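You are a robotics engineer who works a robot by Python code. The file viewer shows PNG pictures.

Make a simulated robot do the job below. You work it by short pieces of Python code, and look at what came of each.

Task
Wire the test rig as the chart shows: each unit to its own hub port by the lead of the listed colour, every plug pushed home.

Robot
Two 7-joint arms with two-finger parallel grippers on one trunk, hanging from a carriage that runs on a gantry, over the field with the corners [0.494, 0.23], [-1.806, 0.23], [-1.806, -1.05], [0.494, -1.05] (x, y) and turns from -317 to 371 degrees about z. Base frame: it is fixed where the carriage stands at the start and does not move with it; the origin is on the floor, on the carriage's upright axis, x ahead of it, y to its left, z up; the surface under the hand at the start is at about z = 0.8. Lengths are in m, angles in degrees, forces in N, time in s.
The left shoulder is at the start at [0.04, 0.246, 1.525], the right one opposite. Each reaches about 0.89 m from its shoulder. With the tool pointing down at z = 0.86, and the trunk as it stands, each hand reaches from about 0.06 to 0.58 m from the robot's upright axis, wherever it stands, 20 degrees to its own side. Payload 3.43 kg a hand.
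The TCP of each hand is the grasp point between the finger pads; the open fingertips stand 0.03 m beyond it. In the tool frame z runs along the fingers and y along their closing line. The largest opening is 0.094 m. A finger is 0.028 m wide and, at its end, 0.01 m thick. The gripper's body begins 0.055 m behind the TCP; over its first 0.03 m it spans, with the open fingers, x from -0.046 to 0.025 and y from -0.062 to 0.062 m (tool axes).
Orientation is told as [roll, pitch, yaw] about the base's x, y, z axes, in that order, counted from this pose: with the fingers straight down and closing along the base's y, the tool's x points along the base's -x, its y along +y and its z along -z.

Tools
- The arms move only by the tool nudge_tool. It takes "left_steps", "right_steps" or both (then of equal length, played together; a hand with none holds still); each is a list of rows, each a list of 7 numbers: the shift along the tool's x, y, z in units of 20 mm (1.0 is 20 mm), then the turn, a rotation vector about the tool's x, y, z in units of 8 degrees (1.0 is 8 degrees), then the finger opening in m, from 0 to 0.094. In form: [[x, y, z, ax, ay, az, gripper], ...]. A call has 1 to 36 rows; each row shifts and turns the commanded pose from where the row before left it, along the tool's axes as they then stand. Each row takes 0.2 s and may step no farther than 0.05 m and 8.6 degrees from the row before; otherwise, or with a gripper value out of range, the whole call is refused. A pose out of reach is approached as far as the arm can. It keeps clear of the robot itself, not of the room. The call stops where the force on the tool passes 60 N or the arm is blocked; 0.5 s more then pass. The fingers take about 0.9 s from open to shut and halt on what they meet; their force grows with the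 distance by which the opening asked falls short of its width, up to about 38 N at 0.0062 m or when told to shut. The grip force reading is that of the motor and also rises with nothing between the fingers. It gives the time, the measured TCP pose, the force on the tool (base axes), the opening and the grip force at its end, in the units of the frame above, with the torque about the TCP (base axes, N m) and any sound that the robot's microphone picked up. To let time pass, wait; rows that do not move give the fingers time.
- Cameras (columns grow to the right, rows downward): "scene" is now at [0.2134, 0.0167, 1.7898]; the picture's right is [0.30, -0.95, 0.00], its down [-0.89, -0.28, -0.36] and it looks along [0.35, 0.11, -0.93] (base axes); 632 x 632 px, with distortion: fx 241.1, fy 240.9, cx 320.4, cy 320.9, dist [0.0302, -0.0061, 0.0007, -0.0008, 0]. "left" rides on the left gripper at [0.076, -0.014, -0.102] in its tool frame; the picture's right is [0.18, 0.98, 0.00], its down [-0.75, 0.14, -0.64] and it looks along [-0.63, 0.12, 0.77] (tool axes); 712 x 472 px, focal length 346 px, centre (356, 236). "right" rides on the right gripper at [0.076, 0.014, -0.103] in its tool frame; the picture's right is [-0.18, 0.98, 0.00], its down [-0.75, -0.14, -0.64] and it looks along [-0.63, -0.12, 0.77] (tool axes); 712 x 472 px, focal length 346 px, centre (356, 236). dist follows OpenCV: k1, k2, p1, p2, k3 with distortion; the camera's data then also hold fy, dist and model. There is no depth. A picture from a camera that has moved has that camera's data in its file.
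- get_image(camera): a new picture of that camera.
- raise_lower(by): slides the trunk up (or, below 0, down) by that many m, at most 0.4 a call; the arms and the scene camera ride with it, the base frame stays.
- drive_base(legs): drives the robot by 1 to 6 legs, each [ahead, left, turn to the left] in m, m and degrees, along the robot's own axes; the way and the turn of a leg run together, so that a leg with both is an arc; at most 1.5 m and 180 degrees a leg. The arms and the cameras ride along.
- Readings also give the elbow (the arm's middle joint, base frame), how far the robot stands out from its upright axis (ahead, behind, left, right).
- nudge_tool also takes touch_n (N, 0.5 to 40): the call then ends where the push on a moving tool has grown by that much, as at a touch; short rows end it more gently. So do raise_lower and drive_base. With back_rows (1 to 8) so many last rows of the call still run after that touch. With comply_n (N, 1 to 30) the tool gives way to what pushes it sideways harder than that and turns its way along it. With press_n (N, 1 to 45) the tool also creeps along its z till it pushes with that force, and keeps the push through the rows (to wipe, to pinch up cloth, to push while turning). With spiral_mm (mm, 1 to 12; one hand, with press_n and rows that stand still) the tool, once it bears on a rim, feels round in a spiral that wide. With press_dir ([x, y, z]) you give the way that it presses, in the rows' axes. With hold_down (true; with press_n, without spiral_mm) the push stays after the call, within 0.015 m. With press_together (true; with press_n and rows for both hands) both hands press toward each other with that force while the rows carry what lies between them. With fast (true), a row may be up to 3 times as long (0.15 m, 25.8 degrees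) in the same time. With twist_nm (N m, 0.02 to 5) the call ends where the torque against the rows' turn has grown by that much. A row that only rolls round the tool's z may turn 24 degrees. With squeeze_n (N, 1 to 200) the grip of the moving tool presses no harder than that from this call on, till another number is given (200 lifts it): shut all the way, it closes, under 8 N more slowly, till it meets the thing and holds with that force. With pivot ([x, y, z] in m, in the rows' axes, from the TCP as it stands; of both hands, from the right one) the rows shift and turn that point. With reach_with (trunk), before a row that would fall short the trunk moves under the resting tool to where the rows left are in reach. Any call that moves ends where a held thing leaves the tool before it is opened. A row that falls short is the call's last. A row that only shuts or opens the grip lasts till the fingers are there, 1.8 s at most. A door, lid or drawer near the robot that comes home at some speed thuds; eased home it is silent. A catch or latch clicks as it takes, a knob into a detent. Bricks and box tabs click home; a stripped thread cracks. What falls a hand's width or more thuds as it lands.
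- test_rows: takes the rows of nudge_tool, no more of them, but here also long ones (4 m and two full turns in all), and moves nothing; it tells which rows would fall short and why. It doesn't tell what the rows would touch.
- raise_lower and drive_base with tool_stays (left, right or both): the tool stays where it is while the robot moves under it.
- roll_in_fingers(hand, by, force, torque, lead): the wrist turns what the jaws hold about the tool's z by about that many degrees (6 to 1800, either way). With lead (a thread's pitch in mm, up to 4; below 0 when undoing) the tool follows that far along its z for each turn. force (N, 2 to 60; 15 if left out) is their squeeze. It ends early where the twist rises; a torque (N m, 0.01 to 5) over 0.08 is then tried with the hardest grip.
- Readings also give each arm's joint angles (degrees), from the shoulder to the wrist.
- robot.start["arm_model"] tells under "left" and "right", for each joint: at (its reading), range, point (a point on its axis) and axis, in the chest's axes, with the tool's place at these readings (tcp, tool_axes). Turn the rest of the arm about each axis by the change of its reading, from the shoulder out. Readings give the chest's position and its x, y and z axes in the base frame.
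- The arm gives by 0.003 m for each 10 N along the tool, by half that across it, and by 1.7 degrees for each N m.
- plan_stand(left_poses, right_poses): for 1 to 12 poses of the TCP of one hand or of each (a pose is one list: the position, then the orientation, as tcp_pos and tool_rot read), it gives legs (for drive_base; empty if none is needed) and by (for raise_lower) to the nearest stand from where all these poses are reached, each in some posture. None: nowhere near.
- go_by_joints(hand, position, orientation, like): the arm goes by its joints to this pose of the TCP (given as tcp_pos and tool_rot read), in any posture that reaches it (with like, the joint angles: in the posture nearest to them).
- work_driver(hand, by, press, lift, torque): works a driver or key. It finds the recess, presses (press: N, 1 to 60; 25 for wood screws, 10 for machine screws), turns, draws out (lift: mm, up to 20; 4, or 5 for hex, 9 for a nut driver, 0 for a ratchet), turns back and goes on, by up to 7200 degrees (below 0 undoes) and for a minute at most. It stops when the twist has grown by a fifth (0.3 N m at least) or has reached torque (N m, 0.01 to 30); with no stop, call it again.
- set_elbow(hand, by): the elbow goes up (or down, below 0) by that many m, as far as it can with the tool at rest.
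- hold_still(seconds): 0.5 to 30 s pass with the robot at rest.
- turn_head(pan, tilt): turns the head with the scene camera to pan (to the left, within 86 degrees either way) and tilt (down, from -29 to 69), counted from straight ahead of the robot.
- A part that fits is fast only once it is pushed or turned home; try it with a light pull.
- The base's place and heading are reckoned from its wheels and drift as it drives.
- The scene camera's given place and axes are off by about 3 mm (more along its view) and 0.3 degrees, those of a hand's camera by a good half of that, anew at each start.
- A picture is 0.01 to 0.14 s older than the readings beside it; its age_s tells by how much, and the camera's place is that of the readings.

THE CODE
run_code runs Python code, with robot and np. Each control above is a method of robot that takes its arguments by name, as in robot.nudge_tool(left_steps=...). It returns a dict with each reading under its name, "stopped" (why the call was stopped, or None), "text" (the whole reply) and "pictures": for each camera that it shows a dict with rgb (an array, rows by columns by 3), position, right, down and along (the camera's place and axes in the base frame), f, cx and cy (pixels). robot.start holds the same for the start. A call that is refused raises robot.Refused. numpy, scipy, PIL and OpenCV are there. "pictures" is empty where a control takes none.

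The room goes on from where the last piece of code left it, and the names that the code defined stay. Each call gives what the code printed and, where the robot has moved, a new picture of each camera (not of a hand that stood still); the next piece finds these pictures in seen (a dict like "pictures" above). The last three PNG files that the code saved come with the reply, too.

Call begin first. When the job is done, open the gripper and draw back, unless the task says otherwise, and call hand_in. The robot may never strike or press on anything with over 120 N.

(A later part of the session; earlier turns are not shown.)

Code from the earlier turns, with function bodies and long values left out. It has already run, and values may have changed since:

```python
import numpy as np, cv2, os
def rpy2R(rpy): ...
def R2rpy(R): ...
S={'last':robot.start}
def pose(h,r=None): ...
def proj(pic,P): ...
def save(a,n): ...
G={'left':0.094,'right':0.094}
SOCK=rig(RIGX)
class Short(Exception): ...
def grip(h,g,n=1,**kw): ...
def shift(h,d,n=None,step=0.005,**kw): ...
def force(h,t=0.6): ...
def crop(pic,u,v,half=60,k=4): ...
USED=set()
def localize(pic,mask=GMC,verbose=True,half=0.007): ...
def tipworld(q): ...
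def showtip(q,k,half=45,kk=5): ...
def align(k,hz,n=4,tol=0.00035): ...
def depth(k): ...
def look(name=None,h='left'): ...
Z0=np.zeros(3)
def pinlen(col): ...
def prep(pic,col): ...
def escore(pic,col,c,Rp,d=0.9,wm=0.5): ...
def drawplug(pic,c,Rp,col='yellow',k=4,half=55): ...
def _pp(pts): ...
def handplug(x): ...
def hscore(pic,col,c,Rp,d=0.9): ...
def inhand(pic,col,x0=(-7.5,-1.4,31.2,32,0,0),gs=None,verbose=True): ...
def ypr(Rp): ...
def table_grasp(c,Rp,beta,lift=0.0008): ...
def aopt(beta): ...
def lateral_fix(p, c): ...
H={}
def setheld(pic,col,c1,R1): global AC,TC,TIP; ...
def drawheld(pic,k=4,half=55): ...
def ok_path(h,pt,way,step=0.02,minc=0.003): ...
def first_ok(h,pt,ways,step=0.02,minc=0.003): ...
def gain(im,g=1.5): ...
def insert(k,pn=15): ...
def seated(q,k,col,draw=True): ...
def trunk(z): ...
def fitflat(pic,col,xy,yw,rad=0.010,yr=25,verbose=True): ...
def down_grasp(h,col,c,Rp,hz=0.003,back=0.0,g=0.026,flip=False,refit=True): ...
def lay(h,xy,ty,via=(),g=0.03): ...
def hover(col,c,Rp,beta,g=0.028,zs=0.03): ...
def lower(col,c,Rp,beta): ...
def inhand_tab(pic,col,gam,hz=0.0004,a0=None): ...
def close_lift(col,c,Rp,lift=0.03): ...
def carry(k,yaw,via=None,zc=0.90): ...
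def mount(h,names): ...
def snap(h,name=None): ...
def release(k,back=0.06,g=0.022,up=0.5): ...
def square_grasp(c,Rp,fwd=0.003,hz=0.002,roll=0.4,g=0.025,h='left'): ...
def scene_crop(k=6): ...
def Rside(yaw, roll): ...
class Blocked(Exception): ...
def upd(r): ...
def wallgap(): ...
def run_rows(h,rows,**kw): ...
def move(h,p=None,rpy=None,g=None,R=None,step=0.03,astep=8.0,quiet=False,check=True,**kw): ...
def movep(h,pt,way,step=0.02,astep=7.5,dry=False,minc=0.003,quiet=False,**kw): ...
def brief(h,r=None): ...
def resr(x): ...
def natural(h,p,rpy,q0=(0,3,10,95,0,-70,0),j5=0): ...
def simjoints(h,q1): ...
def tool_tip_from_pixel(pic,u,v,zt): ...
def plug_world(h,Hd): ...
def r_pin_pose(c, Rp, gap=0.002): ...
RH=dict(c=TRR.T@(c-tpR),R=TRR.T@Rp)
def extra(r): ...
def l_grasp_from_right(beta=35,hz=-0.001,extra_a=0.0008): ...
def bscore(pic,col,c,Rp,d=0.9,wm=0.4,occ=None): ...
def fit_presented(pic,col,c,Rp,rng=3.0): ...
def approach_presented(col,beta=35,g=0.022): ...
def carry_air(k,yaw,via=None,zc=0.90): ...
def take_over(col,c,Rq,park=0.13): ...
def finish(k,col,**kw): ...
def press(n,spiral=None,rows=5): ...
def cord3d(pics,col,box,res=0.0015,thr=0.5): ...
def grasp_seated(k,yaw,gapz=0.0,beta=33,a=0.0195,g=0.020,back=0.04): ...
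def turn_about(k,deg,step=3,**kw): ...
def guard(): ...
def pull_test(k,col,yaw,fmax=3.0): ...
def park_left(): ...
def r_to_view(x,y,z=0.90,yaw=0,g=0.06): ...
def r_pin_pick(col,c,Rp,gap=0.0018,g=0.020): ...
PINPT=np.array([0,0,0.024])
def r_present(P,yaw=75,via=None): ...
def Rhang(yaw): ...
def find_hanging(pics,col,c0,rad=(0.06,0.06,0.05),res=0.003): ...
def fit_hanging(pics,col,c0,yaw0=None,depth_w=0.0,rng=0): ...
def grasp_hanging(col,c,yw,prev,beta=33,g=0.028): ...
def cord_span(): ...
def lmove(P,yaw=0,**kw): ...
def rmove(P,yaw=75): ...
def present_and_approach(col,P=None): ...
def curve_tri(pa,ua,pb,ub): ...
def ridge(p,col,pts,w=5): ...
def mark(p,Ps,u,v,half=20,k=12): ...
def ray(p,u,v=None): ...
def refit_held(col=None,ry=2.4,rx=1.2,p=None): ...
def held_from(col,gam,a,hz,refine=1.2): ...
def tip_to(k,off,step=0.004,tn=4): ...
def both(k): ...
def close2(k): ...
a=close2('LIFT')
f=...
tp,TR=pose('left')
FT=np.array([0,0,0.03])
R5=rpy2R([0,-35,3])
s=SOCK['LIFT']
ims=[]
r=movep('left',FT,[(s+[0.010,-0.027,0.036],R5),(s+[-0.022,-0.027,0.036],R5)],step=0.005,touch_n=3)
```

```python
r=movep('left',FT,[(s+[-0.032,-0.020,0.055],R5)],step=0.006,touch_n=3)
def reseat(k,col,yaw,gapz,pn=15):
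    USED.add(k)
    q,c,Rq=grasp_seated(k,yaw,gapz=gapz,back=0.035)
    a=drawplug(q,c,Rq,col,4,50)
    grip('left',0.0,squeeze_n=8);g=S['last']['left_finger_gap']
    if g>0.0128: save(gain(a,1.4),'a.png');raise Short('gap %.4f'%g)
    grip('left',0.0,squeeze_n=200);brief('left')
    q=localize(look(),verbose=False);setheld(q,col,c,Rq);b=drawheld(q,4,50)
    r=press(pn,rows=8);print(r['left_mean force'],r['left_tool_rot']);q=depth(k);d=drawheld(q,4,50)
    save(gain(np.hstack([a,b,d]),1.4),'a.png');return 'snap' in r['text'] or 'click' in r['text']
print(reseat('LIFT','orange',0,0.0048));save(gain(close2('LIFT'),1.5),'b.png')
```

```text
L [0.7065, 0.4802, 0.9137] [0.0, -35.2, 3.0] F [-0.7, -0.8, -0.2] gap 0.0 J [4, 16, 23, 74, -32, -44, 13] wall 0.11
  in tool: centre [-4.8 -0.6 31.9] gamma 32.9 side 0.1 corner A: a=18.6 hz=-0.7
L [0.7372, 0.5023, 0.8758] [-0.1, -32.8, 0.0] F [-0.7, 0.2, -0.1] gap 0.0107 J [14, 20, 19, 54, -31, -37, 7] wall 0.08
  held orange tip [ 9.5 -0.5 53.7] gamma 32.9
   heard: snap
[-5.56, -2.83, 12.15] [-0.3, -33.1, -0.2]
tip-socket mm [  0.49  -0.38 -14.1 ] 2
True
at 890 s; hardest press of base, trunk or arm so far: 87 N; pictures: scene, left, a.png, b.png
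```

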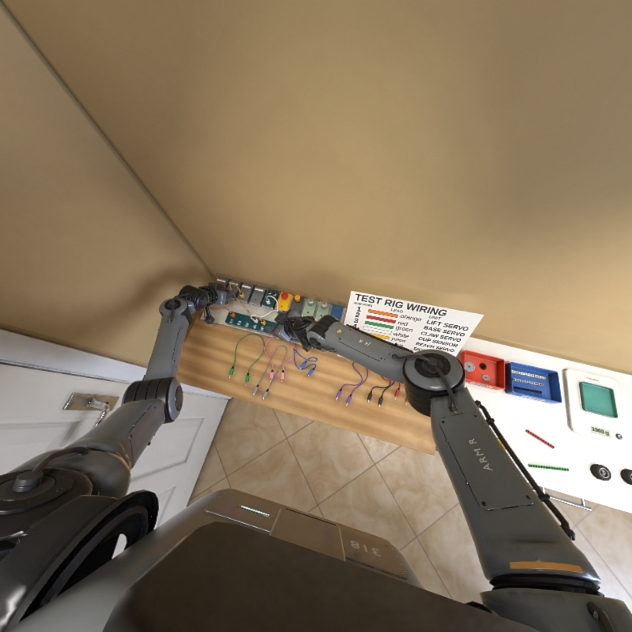

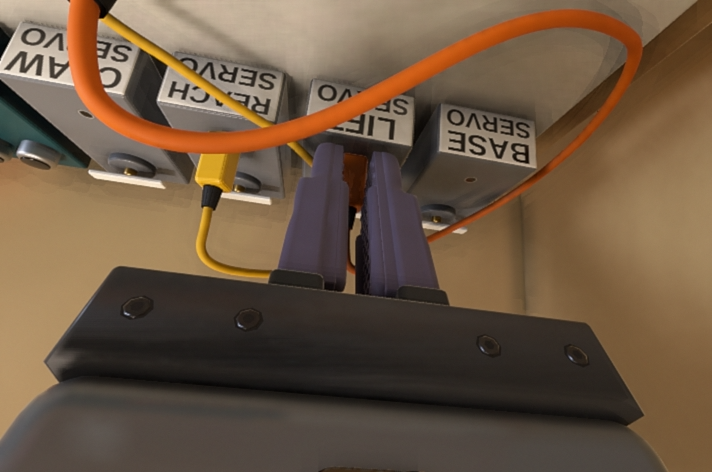

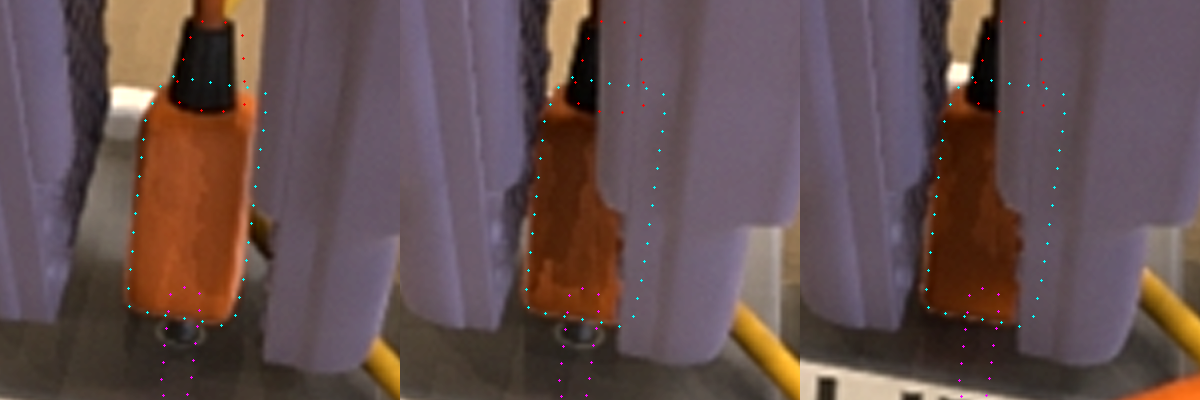

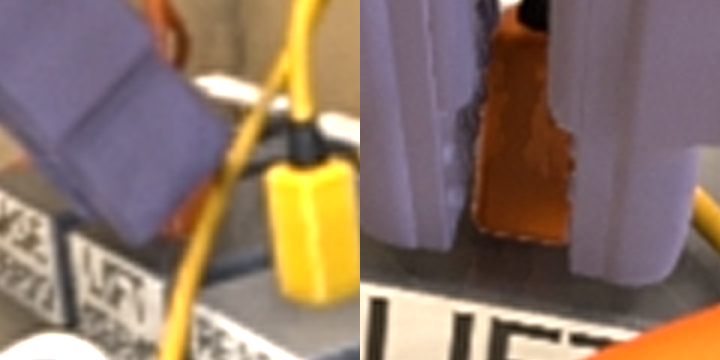

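```python
press(16,rows=4);release('LIFT',g=0.020,up=0.3)
q=localize(look());a=seated(q,'LIFT','orange');pr=look(h='right');u,v=proj(pr,SOCK['LIFT']+[-0.03,0,0.02])[0]
save(gain(np.hstack([cv2.resize(a,(600,600)),crop(pr,u,v,75,4)]),1.2),'a.png')
```

```text
loc BASE:0.0 CLAW:0.0 d [-0.5  1.7  0.8] [ 0.07  0.   -0.01]
 seat LIFT orange gap mm 0.8 (edge 19)
at 897 s; hardest press of base, trunk or arm so far: 87 N; pictures: scene, left, a.png
```

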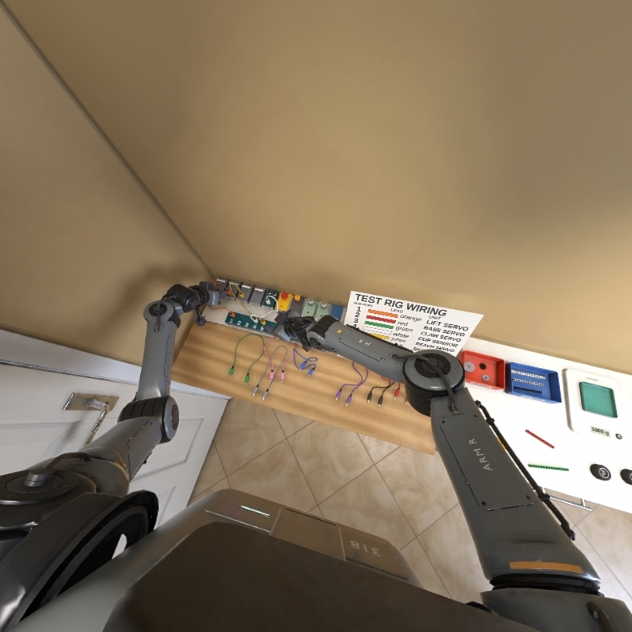

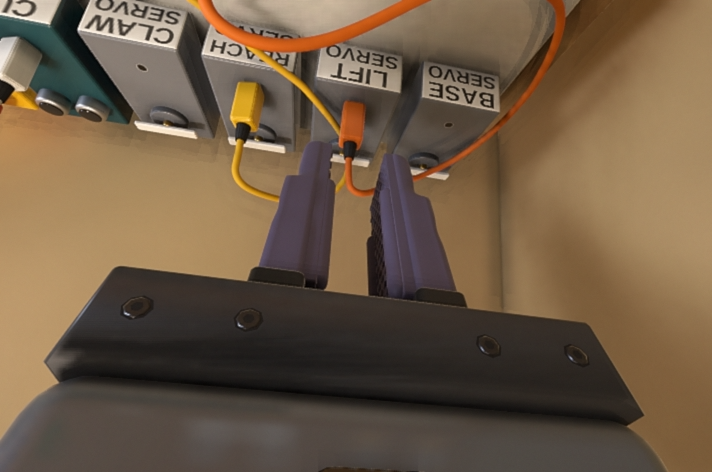

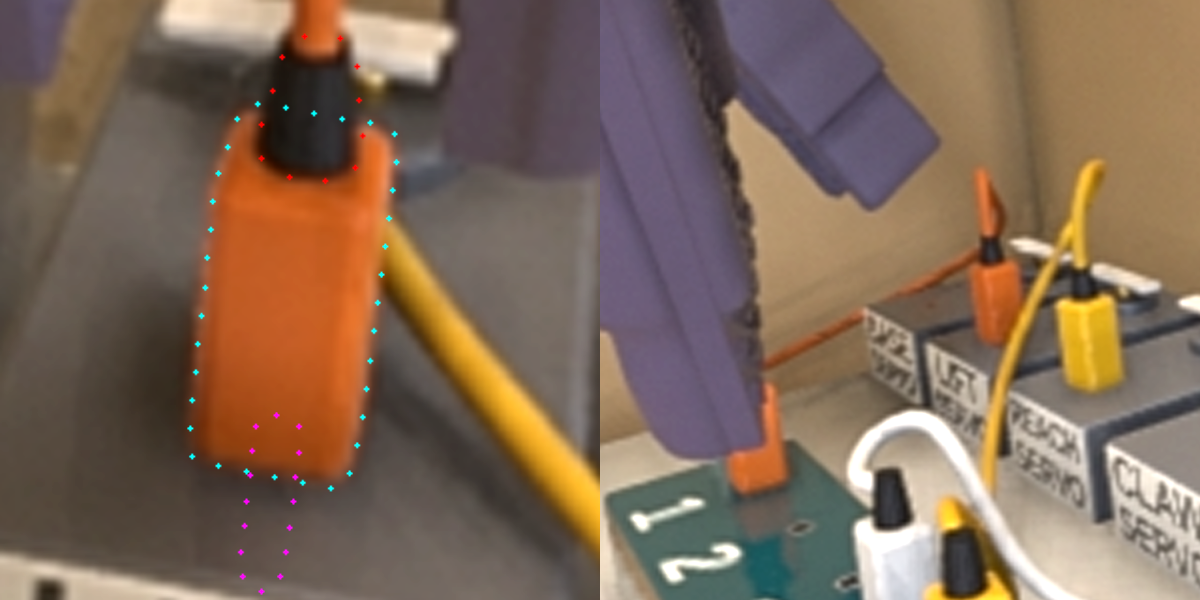

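```python
def curve_tri(pa,ua,pb,ub,ref):
    ub=np.array(ub,float);t=np.linspace(0,len(ub)-1,300);B=np.stack([np.interp(t,range(len(ub)),ub[:,i]) for i in(0,1)],1)
    for uv in ua:
        o,d=ray(pa,uv);s=np.linspace(0.05,0.5,900);P=o+s[:,None]*d;w=proj(pb,P);D=np.linalg.norm(w[:,None]-B[None],axis=2).min(1);i=D.argmin();print(uv,np.round((P[i]-SOCK[ref])*1000,1),'%.1f'%D[i])
u0,v0=int(u-75),int(v-75)
ub=[(u0+(600-(X-600))/4,v0+(600-Y)/4) for X,Y in[(985,178),(1000,212),(998,235),(975,258),(935,277),(900,293),(865,318),(815,340),(770,362)]]
curve_tri(q,[(414,178),(432,170),(450,160),(470,146),(490,130),(525,92),(548,50)],pr,ub,'BASE')
park_left()
tp,TR=pose('right');movep('right',Z0,[(np.array([0.56,0.12,0.97]),rpy2R([0,-40,55]))])
p=r_to_view(0.50,-0.245,0.90)
save(gain(p['rgb'][::-1,::-1],1.1),'a.png')
```

```text
(414, 178) [ 24.7 -11.7  24. ] 0.1
(432, 170) [26.9  0.6 15.1] 0.1
(450, 160) [23.7 11.2  7.6] 0.1
(470, 146) [12.2 19.1  2.7] 0.1
(490, 130) [-0.5 25.3 -1.6] 0.1
(525, 92) [-24.   32.4 -11.2] 0.0
(548, 50) [-48.2  27.9 -14.3] 0.1
  path 0 ok
L [0.5297, 0.4102, 0.9892] [-0.2, -34.7, 0.1] F [-1.5, -0.2, -0.1] gap 0.0198 J [-24, 3, 36, 117, -55, -50, 29] wall 0.14
R [0.5607, 0.1187, 0.9695] [0.2, -40.0, 54.9] F [0.9, 0.5, 0.8] gap 0.0599 J [61, 14, -114, 97, -13, -39, 86] wall 0.14
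  path 0 ok
R [0.5015, -0.2462, 0.9015] [0.0, -0.2, 0.2] F [0.1, -0.7, -0.4] gap 0.0599 J [55, 50, -104, 104, -53, -31, 136] wall 0.14
at 909 s; hardest press of base, trunk or arm so far: 87 N; pictures: scene, right, left, a.png
```

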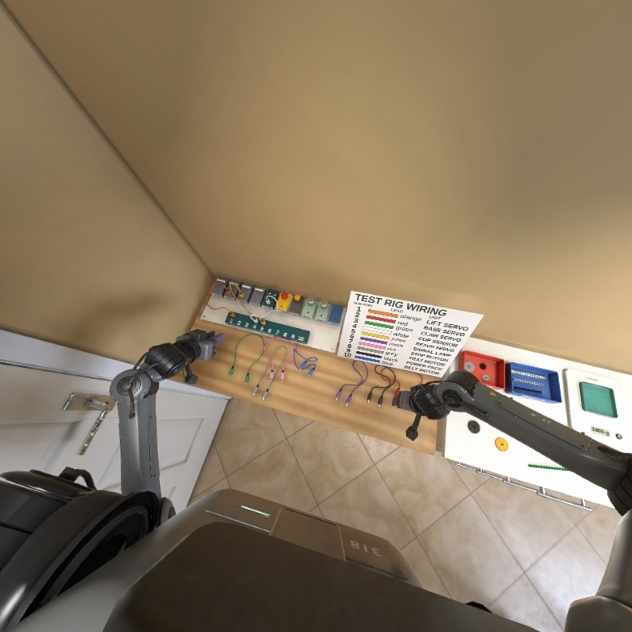

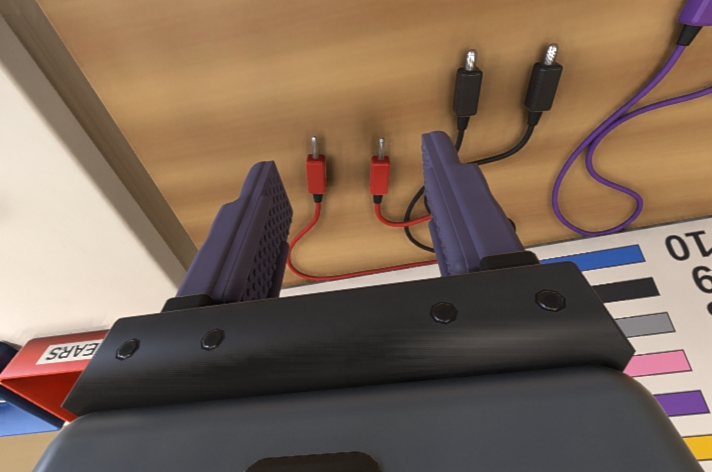

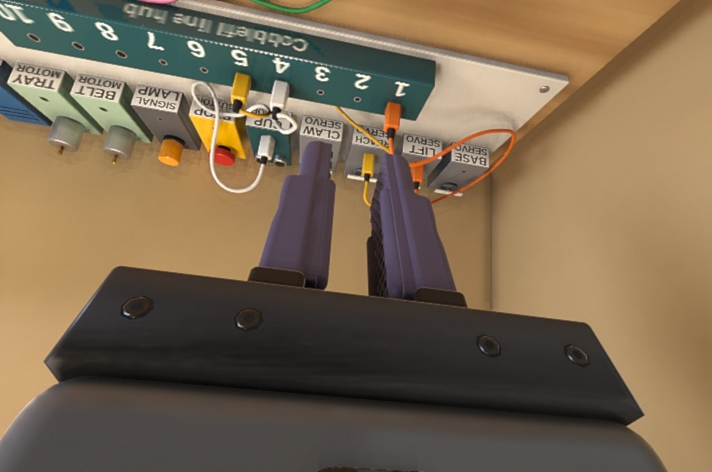

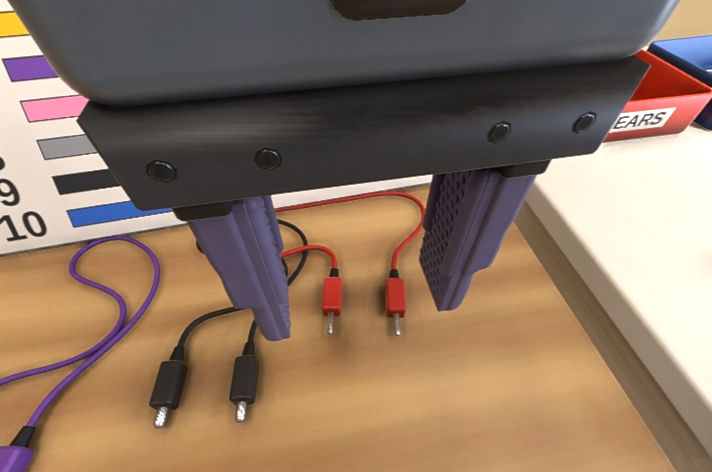

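```python
c,Rp=fitflat(p,'red',(0.545,-0.275),180,rad=0.015);a=drawplug(p,c,Rp,'red',3,50);cR,RpR=c,Rp
p2=r_to_view(0.52,-0.20,0.90,g=0.094)
save(gain(np.hstack([cv2.resize(a,(600,600)),crop(p2,350,190,100,3)]),1.2),'a.png')
```

```text
red flat at [ 0.5348 -0.2772] yaw 168.9 score 1.11
  path 0 ok
R [0.5176, -0.1968, 0.8994] [-0.2, 0.2, -0.3] F [0.6, -0.6, 0.4] gap 0.0937 J [56, 41, -103, 100, -58, -31, 143] wall 0.14
at 910 s; hardest press of base, trunk or arm so far: 87 N; pictures: scene, right, a.png
```

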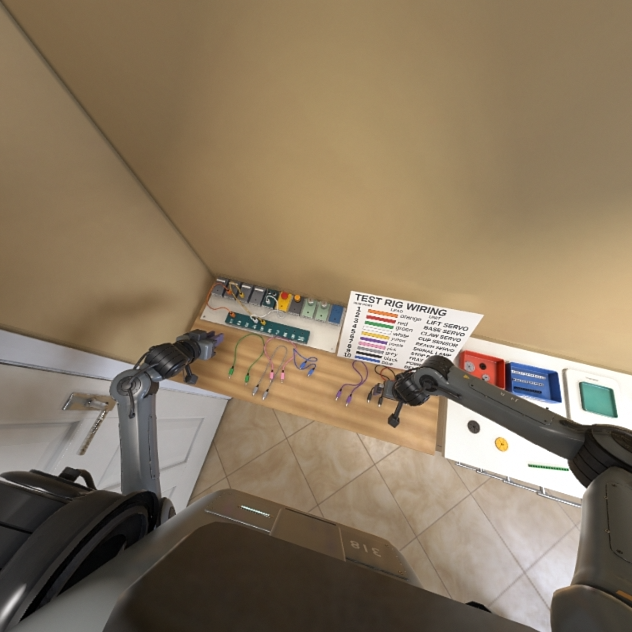

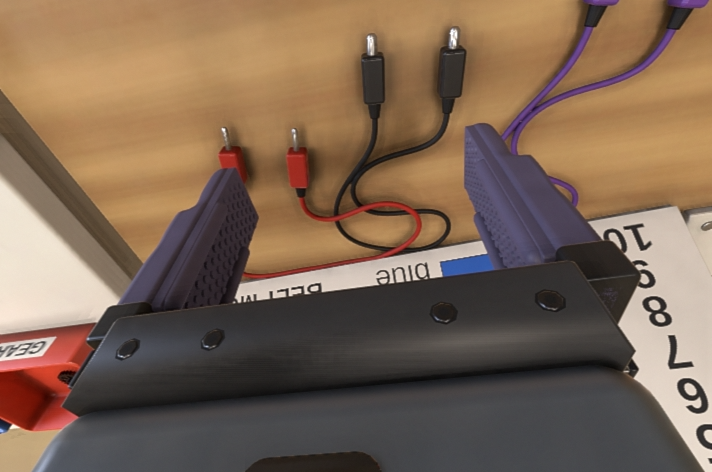

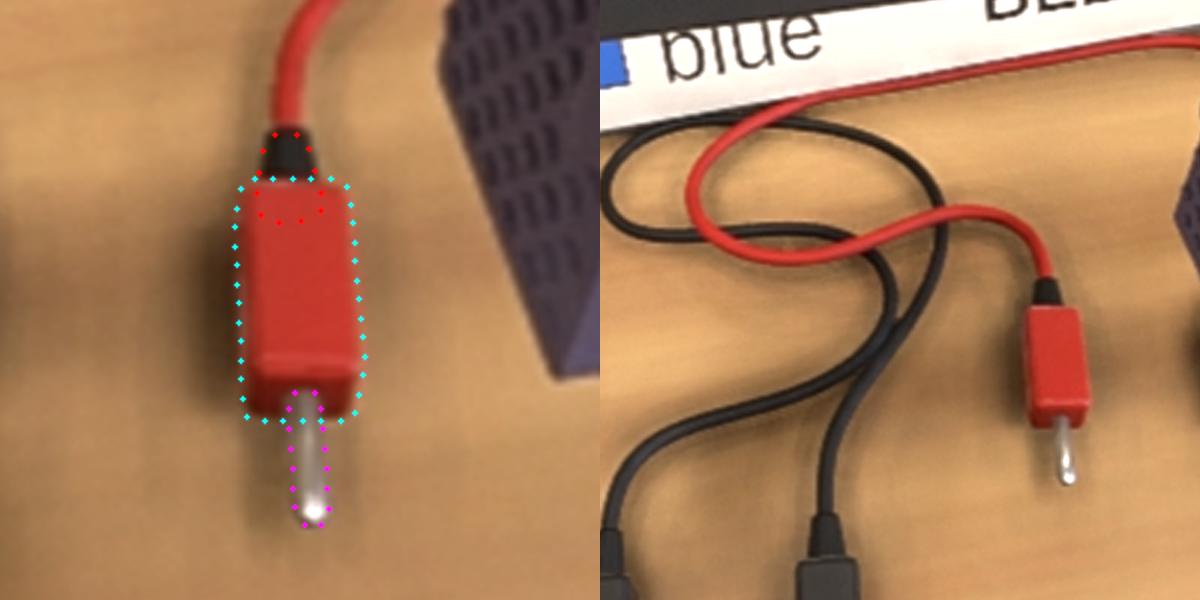

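```python
G['right']=0.02
r_pin_pick('red',cR,RpR);shift('right',[0,0,0.05],step=0.01)
save(gain(H['im'],1.2),'a.png');print(PINPT,RH)
p0,Ra=pose('right')
for w in ([([0.50,-0.22,1.15],Ra)],[([0.50,-0.22,1.15],rpy2R([0,-30,10]))],[([0.50,-0.22,1.17],rpy2R([0,-30,10])),([0.52,0.0,1.17],rpy2R([0,-60,50])),([0.545,0.19,1.15],Rside(75,0))]):
    print(ok_path('right',PINPT,[(np.array(a),b) for a,b in w],0.03,0.003))
```

```text
red flat at [ 0.5341 -0.2763] yaw 169.3 score 0.74
  red flat at [ 0.5343 -0.2759] yaw 169.7 score 0.84
  (touch)
  touch z 0.8299
  red flat at [ 0.5357 -0.2754] yaw 168.7 score 0.67
  in right tool [-26.9   0.8  23.6]
R [0.5079, -0.2732, 0.8308] [0.0, 0.0, -10.8] F [-0.5, -0.3, 0.3] gap 0.002 J [48, 47, -104, 90, -43, -27, 135] wall 0.14
[0.    0.    0.024] {'c': array([-0.02688094,  0.        ,  0.0248    ]), 'R': array([[ 1.,  0.,  0.],
       [ 0., -1.,  0.],
       [ 0.,  0., -1.]])}
(False, 'right hand would fall short: row 8, 9, 10 (row 8: joint 5, 7 at its end (1 is at the shoulder); short by 0.026 m and 0.0 degrees; another posture of the arm reaches the last pose; with reach_with the robot looks for a place from which the rows are in reach)')
(False, 'right hand would fall short: row 8, 9, 10 (row 8: joint 4, 5 at its end (1 is at the shoulder); short by 0.009 m and 1.0 degrees; the last pose is in reach with the trunk moved by 0.1 m; with reach_with the robot looks for a place from which the rows are in reach)')
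(False, 'right hand would fall short: row 9, 10, 11 (row 9: joint 4, 5 at its end (1 is at the shoulder); short by 0.028 m and 3.0 degrees; another posture of the arm reaches the last pose; with reach_with the robot looks for a place from which the rows are in reach)')
at 921 s; hardest press of base, trunk or arm so far: 87 N; pictures: scene, right, a.png
```

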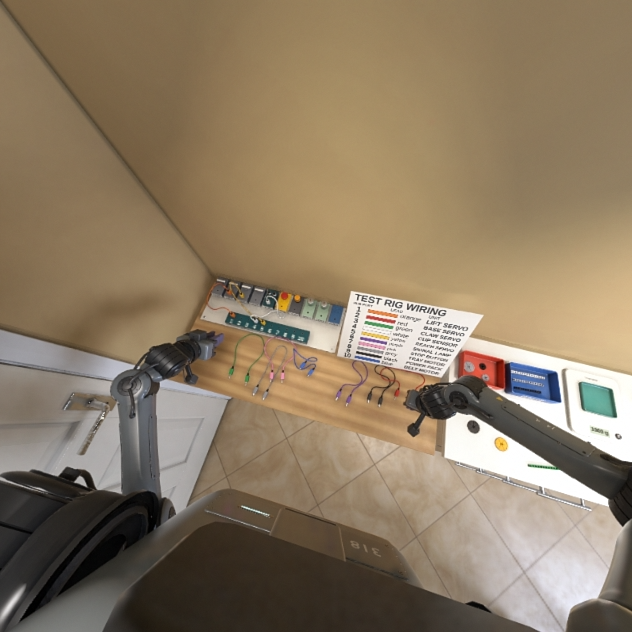

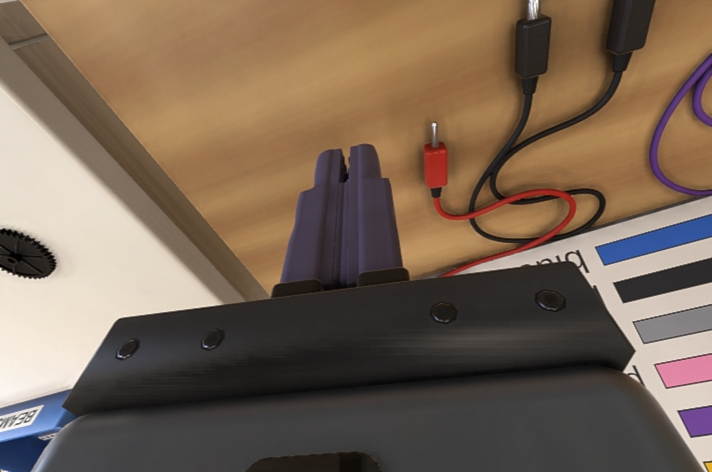

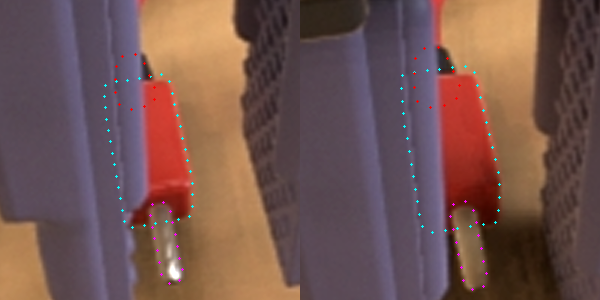

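```python
import itertools
def find_ways(h,pt,cands,step=0.03,n=3):
    out=[]
    for w in cands:
        w=[(np.array(a,float),b) for a,b in w]
        try: ok,t=ok_path(h,pt,w,step,0.003)
        except Exception as e: ok=False
        if ok:
            out.append(w);print([(np.round(a,3).tolist(),np.round(R2rpy(b)).tolist()) for a,b in w])
            if len(out)>=n: break
    return out
c=[[([x,y,1.0],rpy2R([0,pt1,yw1])),([x,y+0.03,1.14],rpy2R([0,pt2,yw2]))] for x,y in((0.54,-0.22),(0.56,-0.19),(0.54,-0.15)) for pt1,yw1,pt2,yw2 in((0,20,0,40),(-20,20,-30,40),(-30,40,-60,60),(0,0,0,0),(-15,0,-25,0))]
W=find_ways('right',PINPT,c,n=5)
```

```text
[([0.54, -0.22, 1.0], [0.0, 0.0, 20.0]), ([0.54, -0.19, 1.14], [0.0, 0.0, 40.0])]
[([0.54, -0.22, 1.0], [0.0, -20.0, 20.0]), ([0.54, -0.19, 1.14], [0.0, -30.0, 40.0])]
[([0.54, -0.22, 1.0], [0.0, -30.0, 40.0]), ([0.54, -0.19, 1.14], [0.0, -60.0, 60.0])]
[([0.54, -0.22, 1.0], [0.0, 0.0, 0.0]), ([0.54, -0.19, 1.14], [0.0, 0.0, 0.0])]
[([0.56, -0.19, 1.0], [0.0, 0.0, 20.0]), ([0.56, -0.16, 1.14], [0.0, 0.0, 40.0])]
at 921 s; hardest press of base, trunk or arm so far: 87 N; pictures: scene
```

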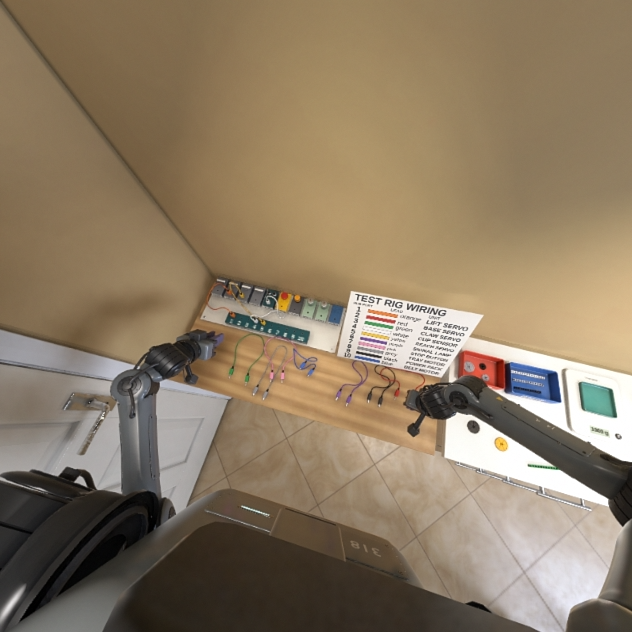

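```python
r=movep('right',PINPT,W[2],step=0.015,astep=6,touch_n=4);print(r['stopped'])
W2=find_ways('right',PINPT,[[([0.54,-0.10,z],Rside(yw,0)),([0.545,0.05,z],Rside(75,0)),([0.545,0.19,z],Rside(75,0))] for z in(1.18,1.17,1.15) for yw in(75,65)],n=1)
upd(robot.hold_still(seconds=1.5))
sc=robot.get_image(camera='scene')['pictures']['scene'];save(cv2.resize(sc['rgb'][300:460,300:460],None,fx=5,fy=5,interpolation=cv2.INTER_CUBIC),'a.png')
```

```text
R [0.5319, -0.2086, 1.1539] [-0.2, -60.1, 60.2] F [0.2, 0.4, -1.8] gap 0.002 J [59, 90, -102, 134, -4, 5, 53] wall 0.14
None
code145:2: UserWarning: Gimbal lock detected. Setting third angle to zero since it is not possible to uniquely determine all angles.
  W2=find_ways('right',PINPT,[[([0.54,-0.10,z],Rside(yw,0)),([0.545,0.05,z],Rside(75,0)),([0.545,0.19,z],Rside(75,0))] for z in(1.18,1.17,1.15) for yw in(75,65)],n=1)
[([0.54, -0.1, 1.18], [75.0, -90.0, 0.0]), ([0.545, 0.05, 1.18], [75.0, -90.0, 0.0]), ([0.545, 0.19, 1.18], [75.0, -90.0, 0.0])]
at 936 s; hardest press of base, trunk or arm so far: 87 N; pictures: scene, right, a.png
```

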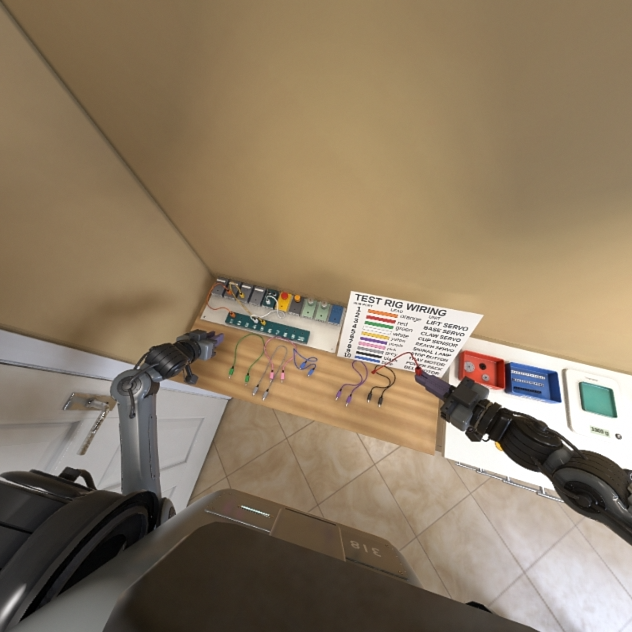

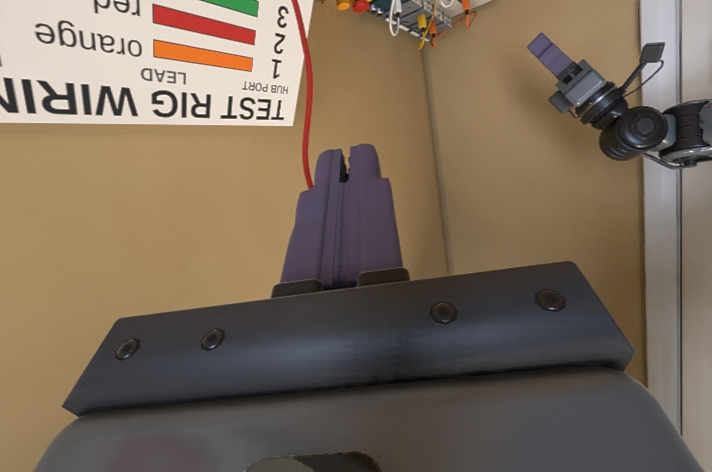

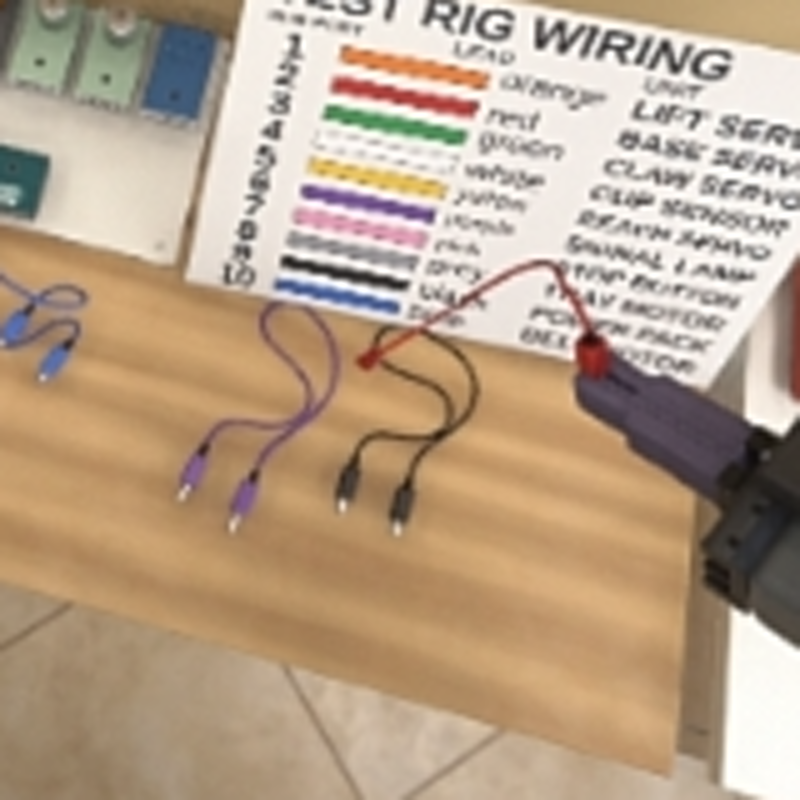

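```python
import warnings;warnings.filterwarnings('ignore')
r=movep('right',PINPT,W2[0],step=0.012,astep=6,touch_n=4);print(r['stopped'])
rmove([0.545,0.19,1.16]);upd(robot.hold_still(seconds=3))
def view_hanging(col,guess):
    G['left']=0.06
    movep('left',Z0,[(np.array([0.45,0.30,0.95]),rpy2R([0,-35,-25]))],touch_n=5,quiet=True);pa=look()
    movep('left',Z0,[(np.array([0.47,0.215,0.945]),rpy2R([0,-35,0]))],touch_n=5,quiet=True);pb=look()
    c=find_hanging([pa,pb],col,np.array(guess));c,yw=fit_hanging([pa,pb],col,c)
    save(gain(np.hstack([drawplug(pa,c,Rhang(yw),col,4,50),drawplug(pb,c,Rhang(yw),col,4,50)]),1.2),'a.png');return c,yw,[pa,pb]
c,yw,pp=view_hanging('red',[0.57,0.22,0.86])
```

```text
R [0.5383, 0.169, 1.1783] [2.8, -89.9, 72.0] F [1.2, 0.0, 0.0] gap 0.002 J [50, 26, -102, 110, 21, -4, 46] wall 0.14
None
  coarse [0.567 0.223 0.882] 0.96
  hanging [0.5652 0.2229 0.8829] yaw -26 tilt [-0.1 -0.2] score 0.80
at 972 s; hardest press of base, trunk or arm so far: 87 N; pictures: scene, right, left, a.png
```

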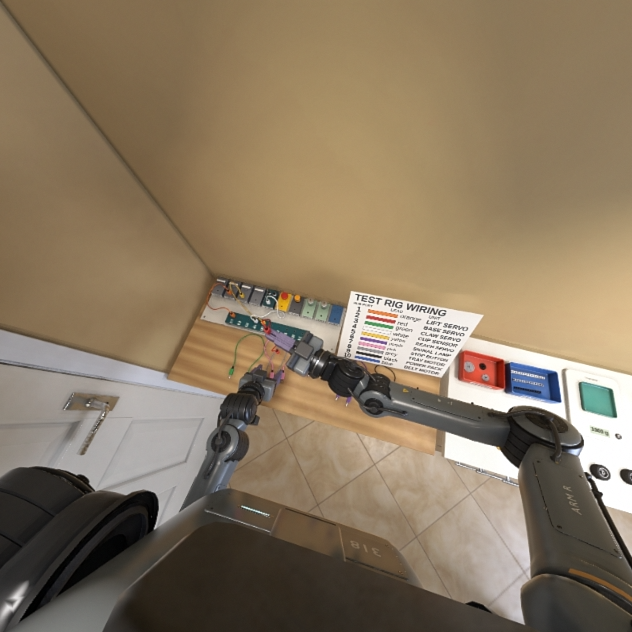

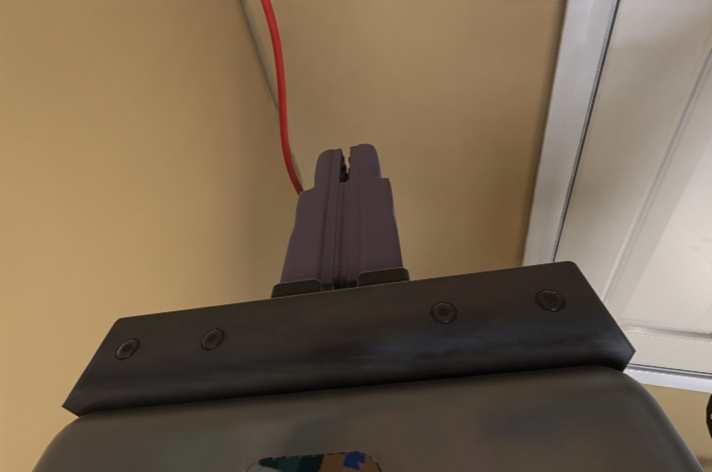

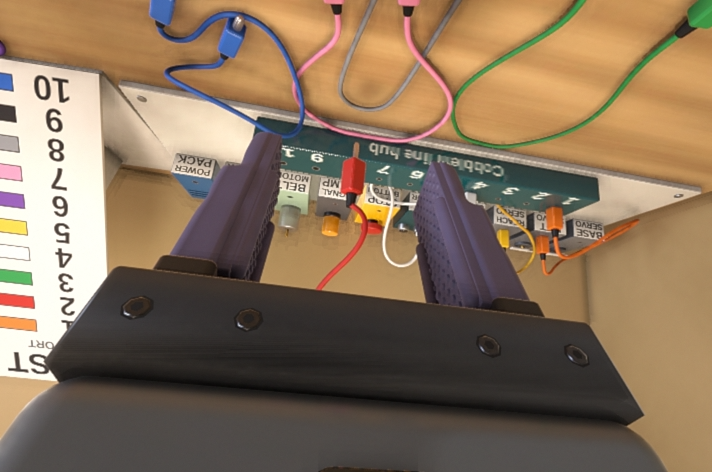

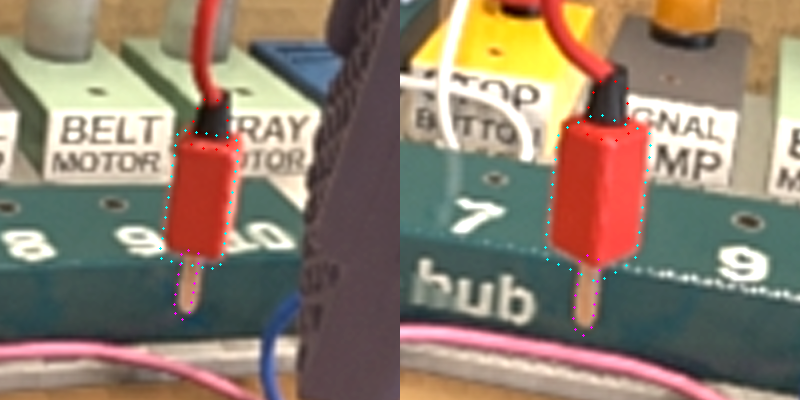

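```python
grasp_hanging('red',c,yw,pp);save(gain(np.hstack([H['im'],cv2.resize(H['im3'],(300,300))]),1.3),'a.png');print(cord_span())
```

```text
hanging [0.5653 0.2229 0.8843] yaw -26 tilt [ 0.3 -0. ] score 0.66
  hanging [0.5656 0.2213 0.8852] yaw -25 tilt [0.5 1.3] score 0.76
  hanging [0.5657 0.2208 0.8851] yaw -21 tilt [ 1. -1.] score 0.73
  hanging [0.5656 0.2217 0.8834] yaw -22 tilt [1.4 0. ] score 0.76
  in tool: centre [-4.4 -0.4 33.4] gamma 32.8 side -0.0 corner A: a=20.1 hz=-0.3
L [0.5473, 0.2304, 0.9106] [0.0, -32.9, -25.1] F [0.2, 0.4, -1.3] gap 0.011 J [-25, 5, 6, 108, -33, -48, 4] wall 0.27
  refine [0.4 0.2] score 1.07
  held red tip [ 9.9 -0.3 55.6] gamma 32.8
0.3056358906980552
at 983 s; hardest press of base, trunk or arm so far: 87 N; pictures: scene, right, left, a.png
```

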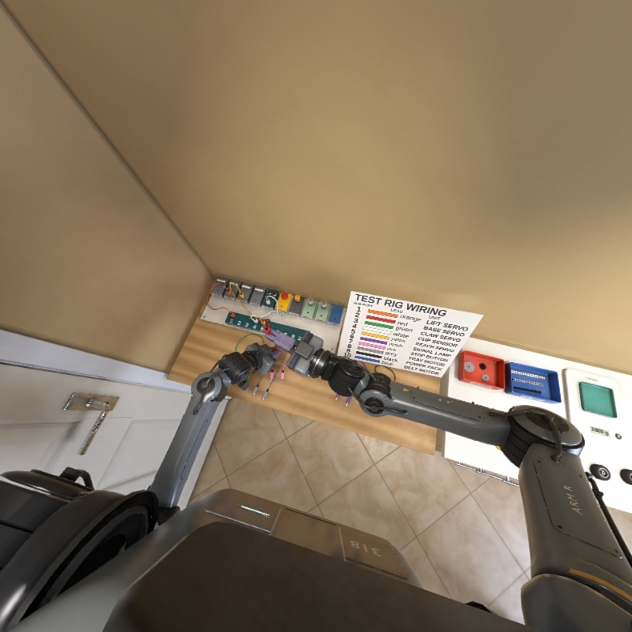

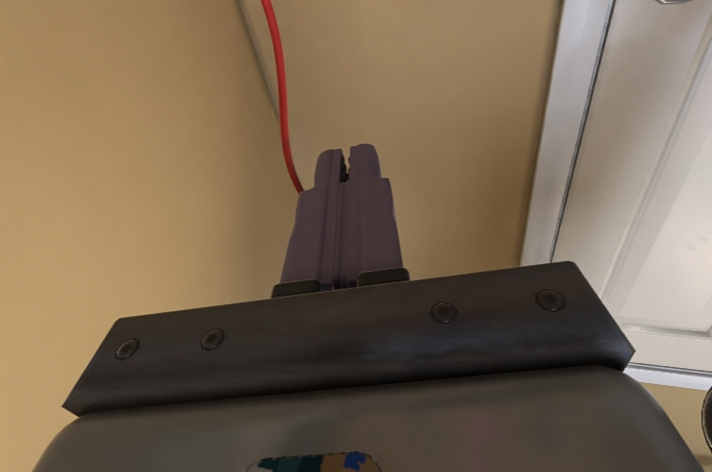

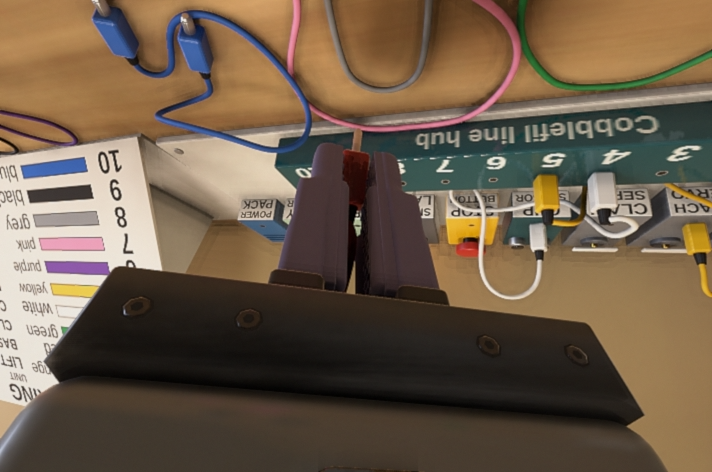

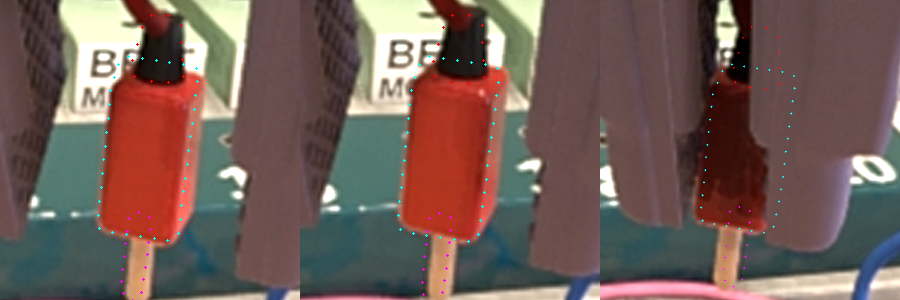

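```python
rmove([0.545,0.19,1.10]);lmove([0.59,0.31,0.885],0);print(cord_span())
rmove([0.57,0.21,1.03]);lmove([0.605,0.37,0.89],0);print(cord_span())
rmove([0.57,0.235,0.97]);q=carry_air('h2',0,via=(0.612,0.418),zc=0.885);print(cord_span())
save(gain(H['im4'],1.3),'a.png')
```

```text
0.2494110751678818
0.21525418218419923
  path 0 ok
L [0.6454, 0.4205, 0.9009] [0.1, -32.9, 0.0] F [0.7, -0.1, -0.3] gap 0.011 J [-7, 10, 22, 88, -32, -47, 13] wall 0.16
  align h2 err [-0.86 -2.95 -6.26] tilt [0.  0.1] 5
  align h2 err [0.65 0.77 0.58] tilt [0.  0.1] 5
 loc BASE:0.1 h2:0.0 h3:0.1 h6:0.1 STOP:0.1 d [-0.1 -0.6  1. ] [ 0.09 -0.01 -0.02]
  align h2 err [-0.44  0.46 -0.45] tilt [0.  0.1] 5
0.2411737022209353
at 1010 s; hardest press of base, trunk or arm so far: 87 N; pictures: scene, right, left, a.png
```

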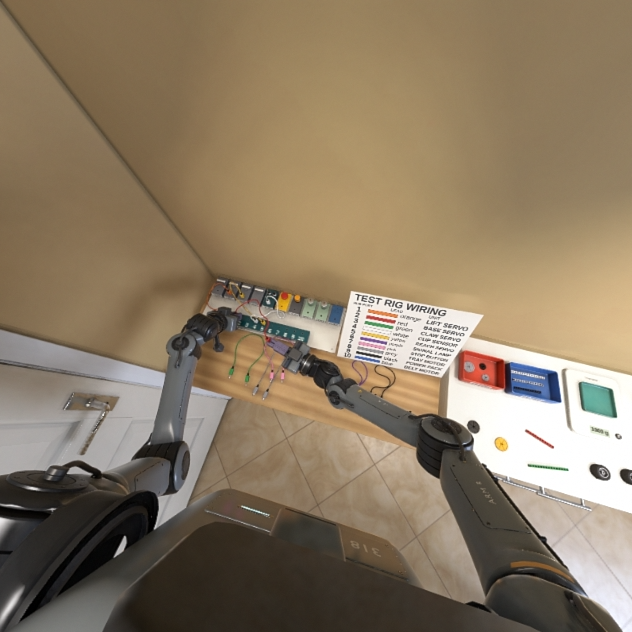

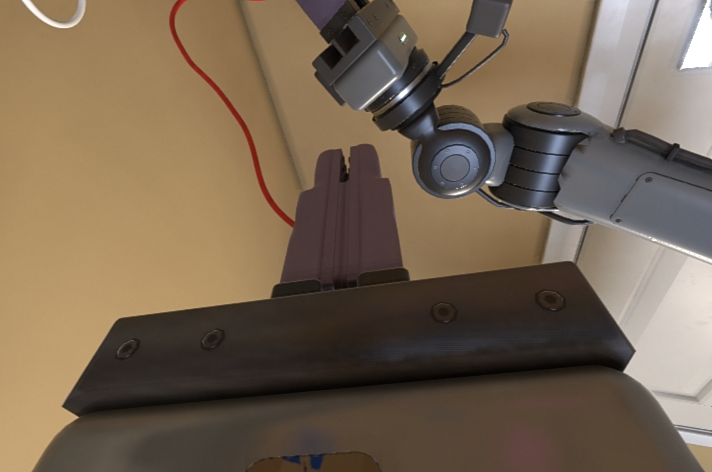

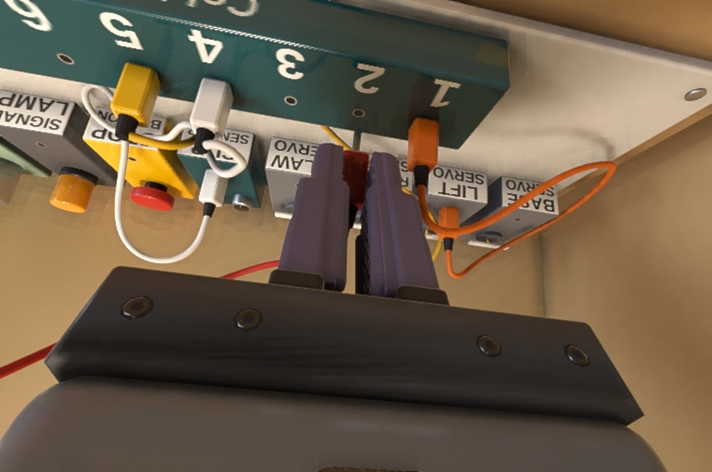

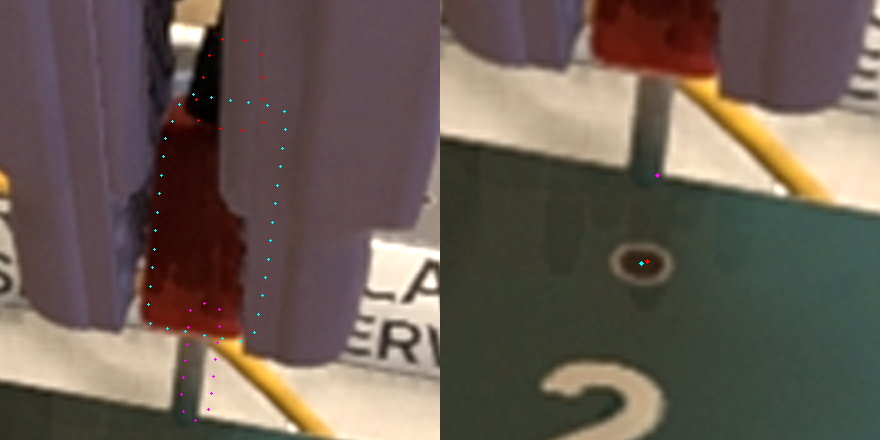

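```python
def unload(lim=2.5):
    for i in range(10):
        force('left',0.5);f=np.array(S['last']['left_mean force'])
        if f[2]<lim: break
        shift('left',[0,0,min(0.002,0.0006+f[2]*0.00012)])
    return f
def finish2(k,col,yaw,g=0.020,up=0.0):
    q=localize(look(),verbose=False);T,ax=tipworld(q);e=SOCK[k]+[0,0,0.002]-T
    shift('left',e,step=0.002);L=pinlen(col)
    r=shift('left',[0,0,-0.0065],step=0.0007,touch_n=3);extra(r)
    q=depth(k);a=showtip(q,k,40,5);d0=(SOCK[k]-tipworld(q)[0])[2]
    r=press(15,rows=8) if (not r['stopped'] and d0>0.003) or d0>0.0045 else press(15,3)
    sn='snap' in r['text'] or 'click' in r['text'];print('  F',r['left_mean force'],r['left_tool_rot'])
    q=depth(k);dp=(SOCK[k]-tipworld(q)[0])[2];im=np.hstack([a,drawheld(q,4,50)]);H['im5']=im
    if not sn or dp<L-0.0028: save(gain(im,1.4),'a.png');raise Short('not home: snap %s depth %.1f'%(sn,dp*1000))
    press(16,rows=4);release(k,g=g,up=up)
    q=localize(look(),verbose=False);b=seated(q,k,col)
    save(gain(np.hstack([im,cv2.resize(b,(400,400))]),1.3),'a.png')
def regrasp(k,col,yaw):
    unload();grip('left',0.020);tp,TR=pose('left');shift('left',-TR[:,2]*0.03,step=0.005,touch_n=4);H['yaw_'+k]=yaw
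    q=localize(look(),verbose=False);save(gain(seated(q,k,col),1.3),'b.png')
a=refit_held(ry=1.4,rx=0.9);save(gain(a,1.4),'b.png')
q=align('h2',0.009,n=1,tol=0.0006)
finish2('h2','red',0)
```

```text
refit [-0.3 -1.4] score 1.23
  held red tip [ 9.8 -1.7 55.3] gamma 32.8
  align h2 err [-0.34  1.88 -0.66] tilt [0.  0.1] 5
 loc BASE:0.1 h2:0.0 h3:0.0 h6:0.0 STOP:0.0 d [-0.2 -1.1  0.5] [ 0.09 -0.01  0.03]
  align h2 err [-0.99  0.26  0.38] tilt [0.1 0.1] 5
  (touch)
tip-socket mm [-0.86 -0.63 -2.19] 3
   the left tool went since the first touch: [0.0046, -0.0007, -0.0142] | heard: snap
  F [-1.2, -1.11, 7.38] [-0.6, -34.7, -0.7]
tip-socket mm [  5.07  -2.17 -15.87] 2
 seat h2 red gap mm 0.6 (edge 22)
at 1030 s; hardest press of base, trunk or arm so far: 87 N; pictures: scene, left, b.png, a.png
```

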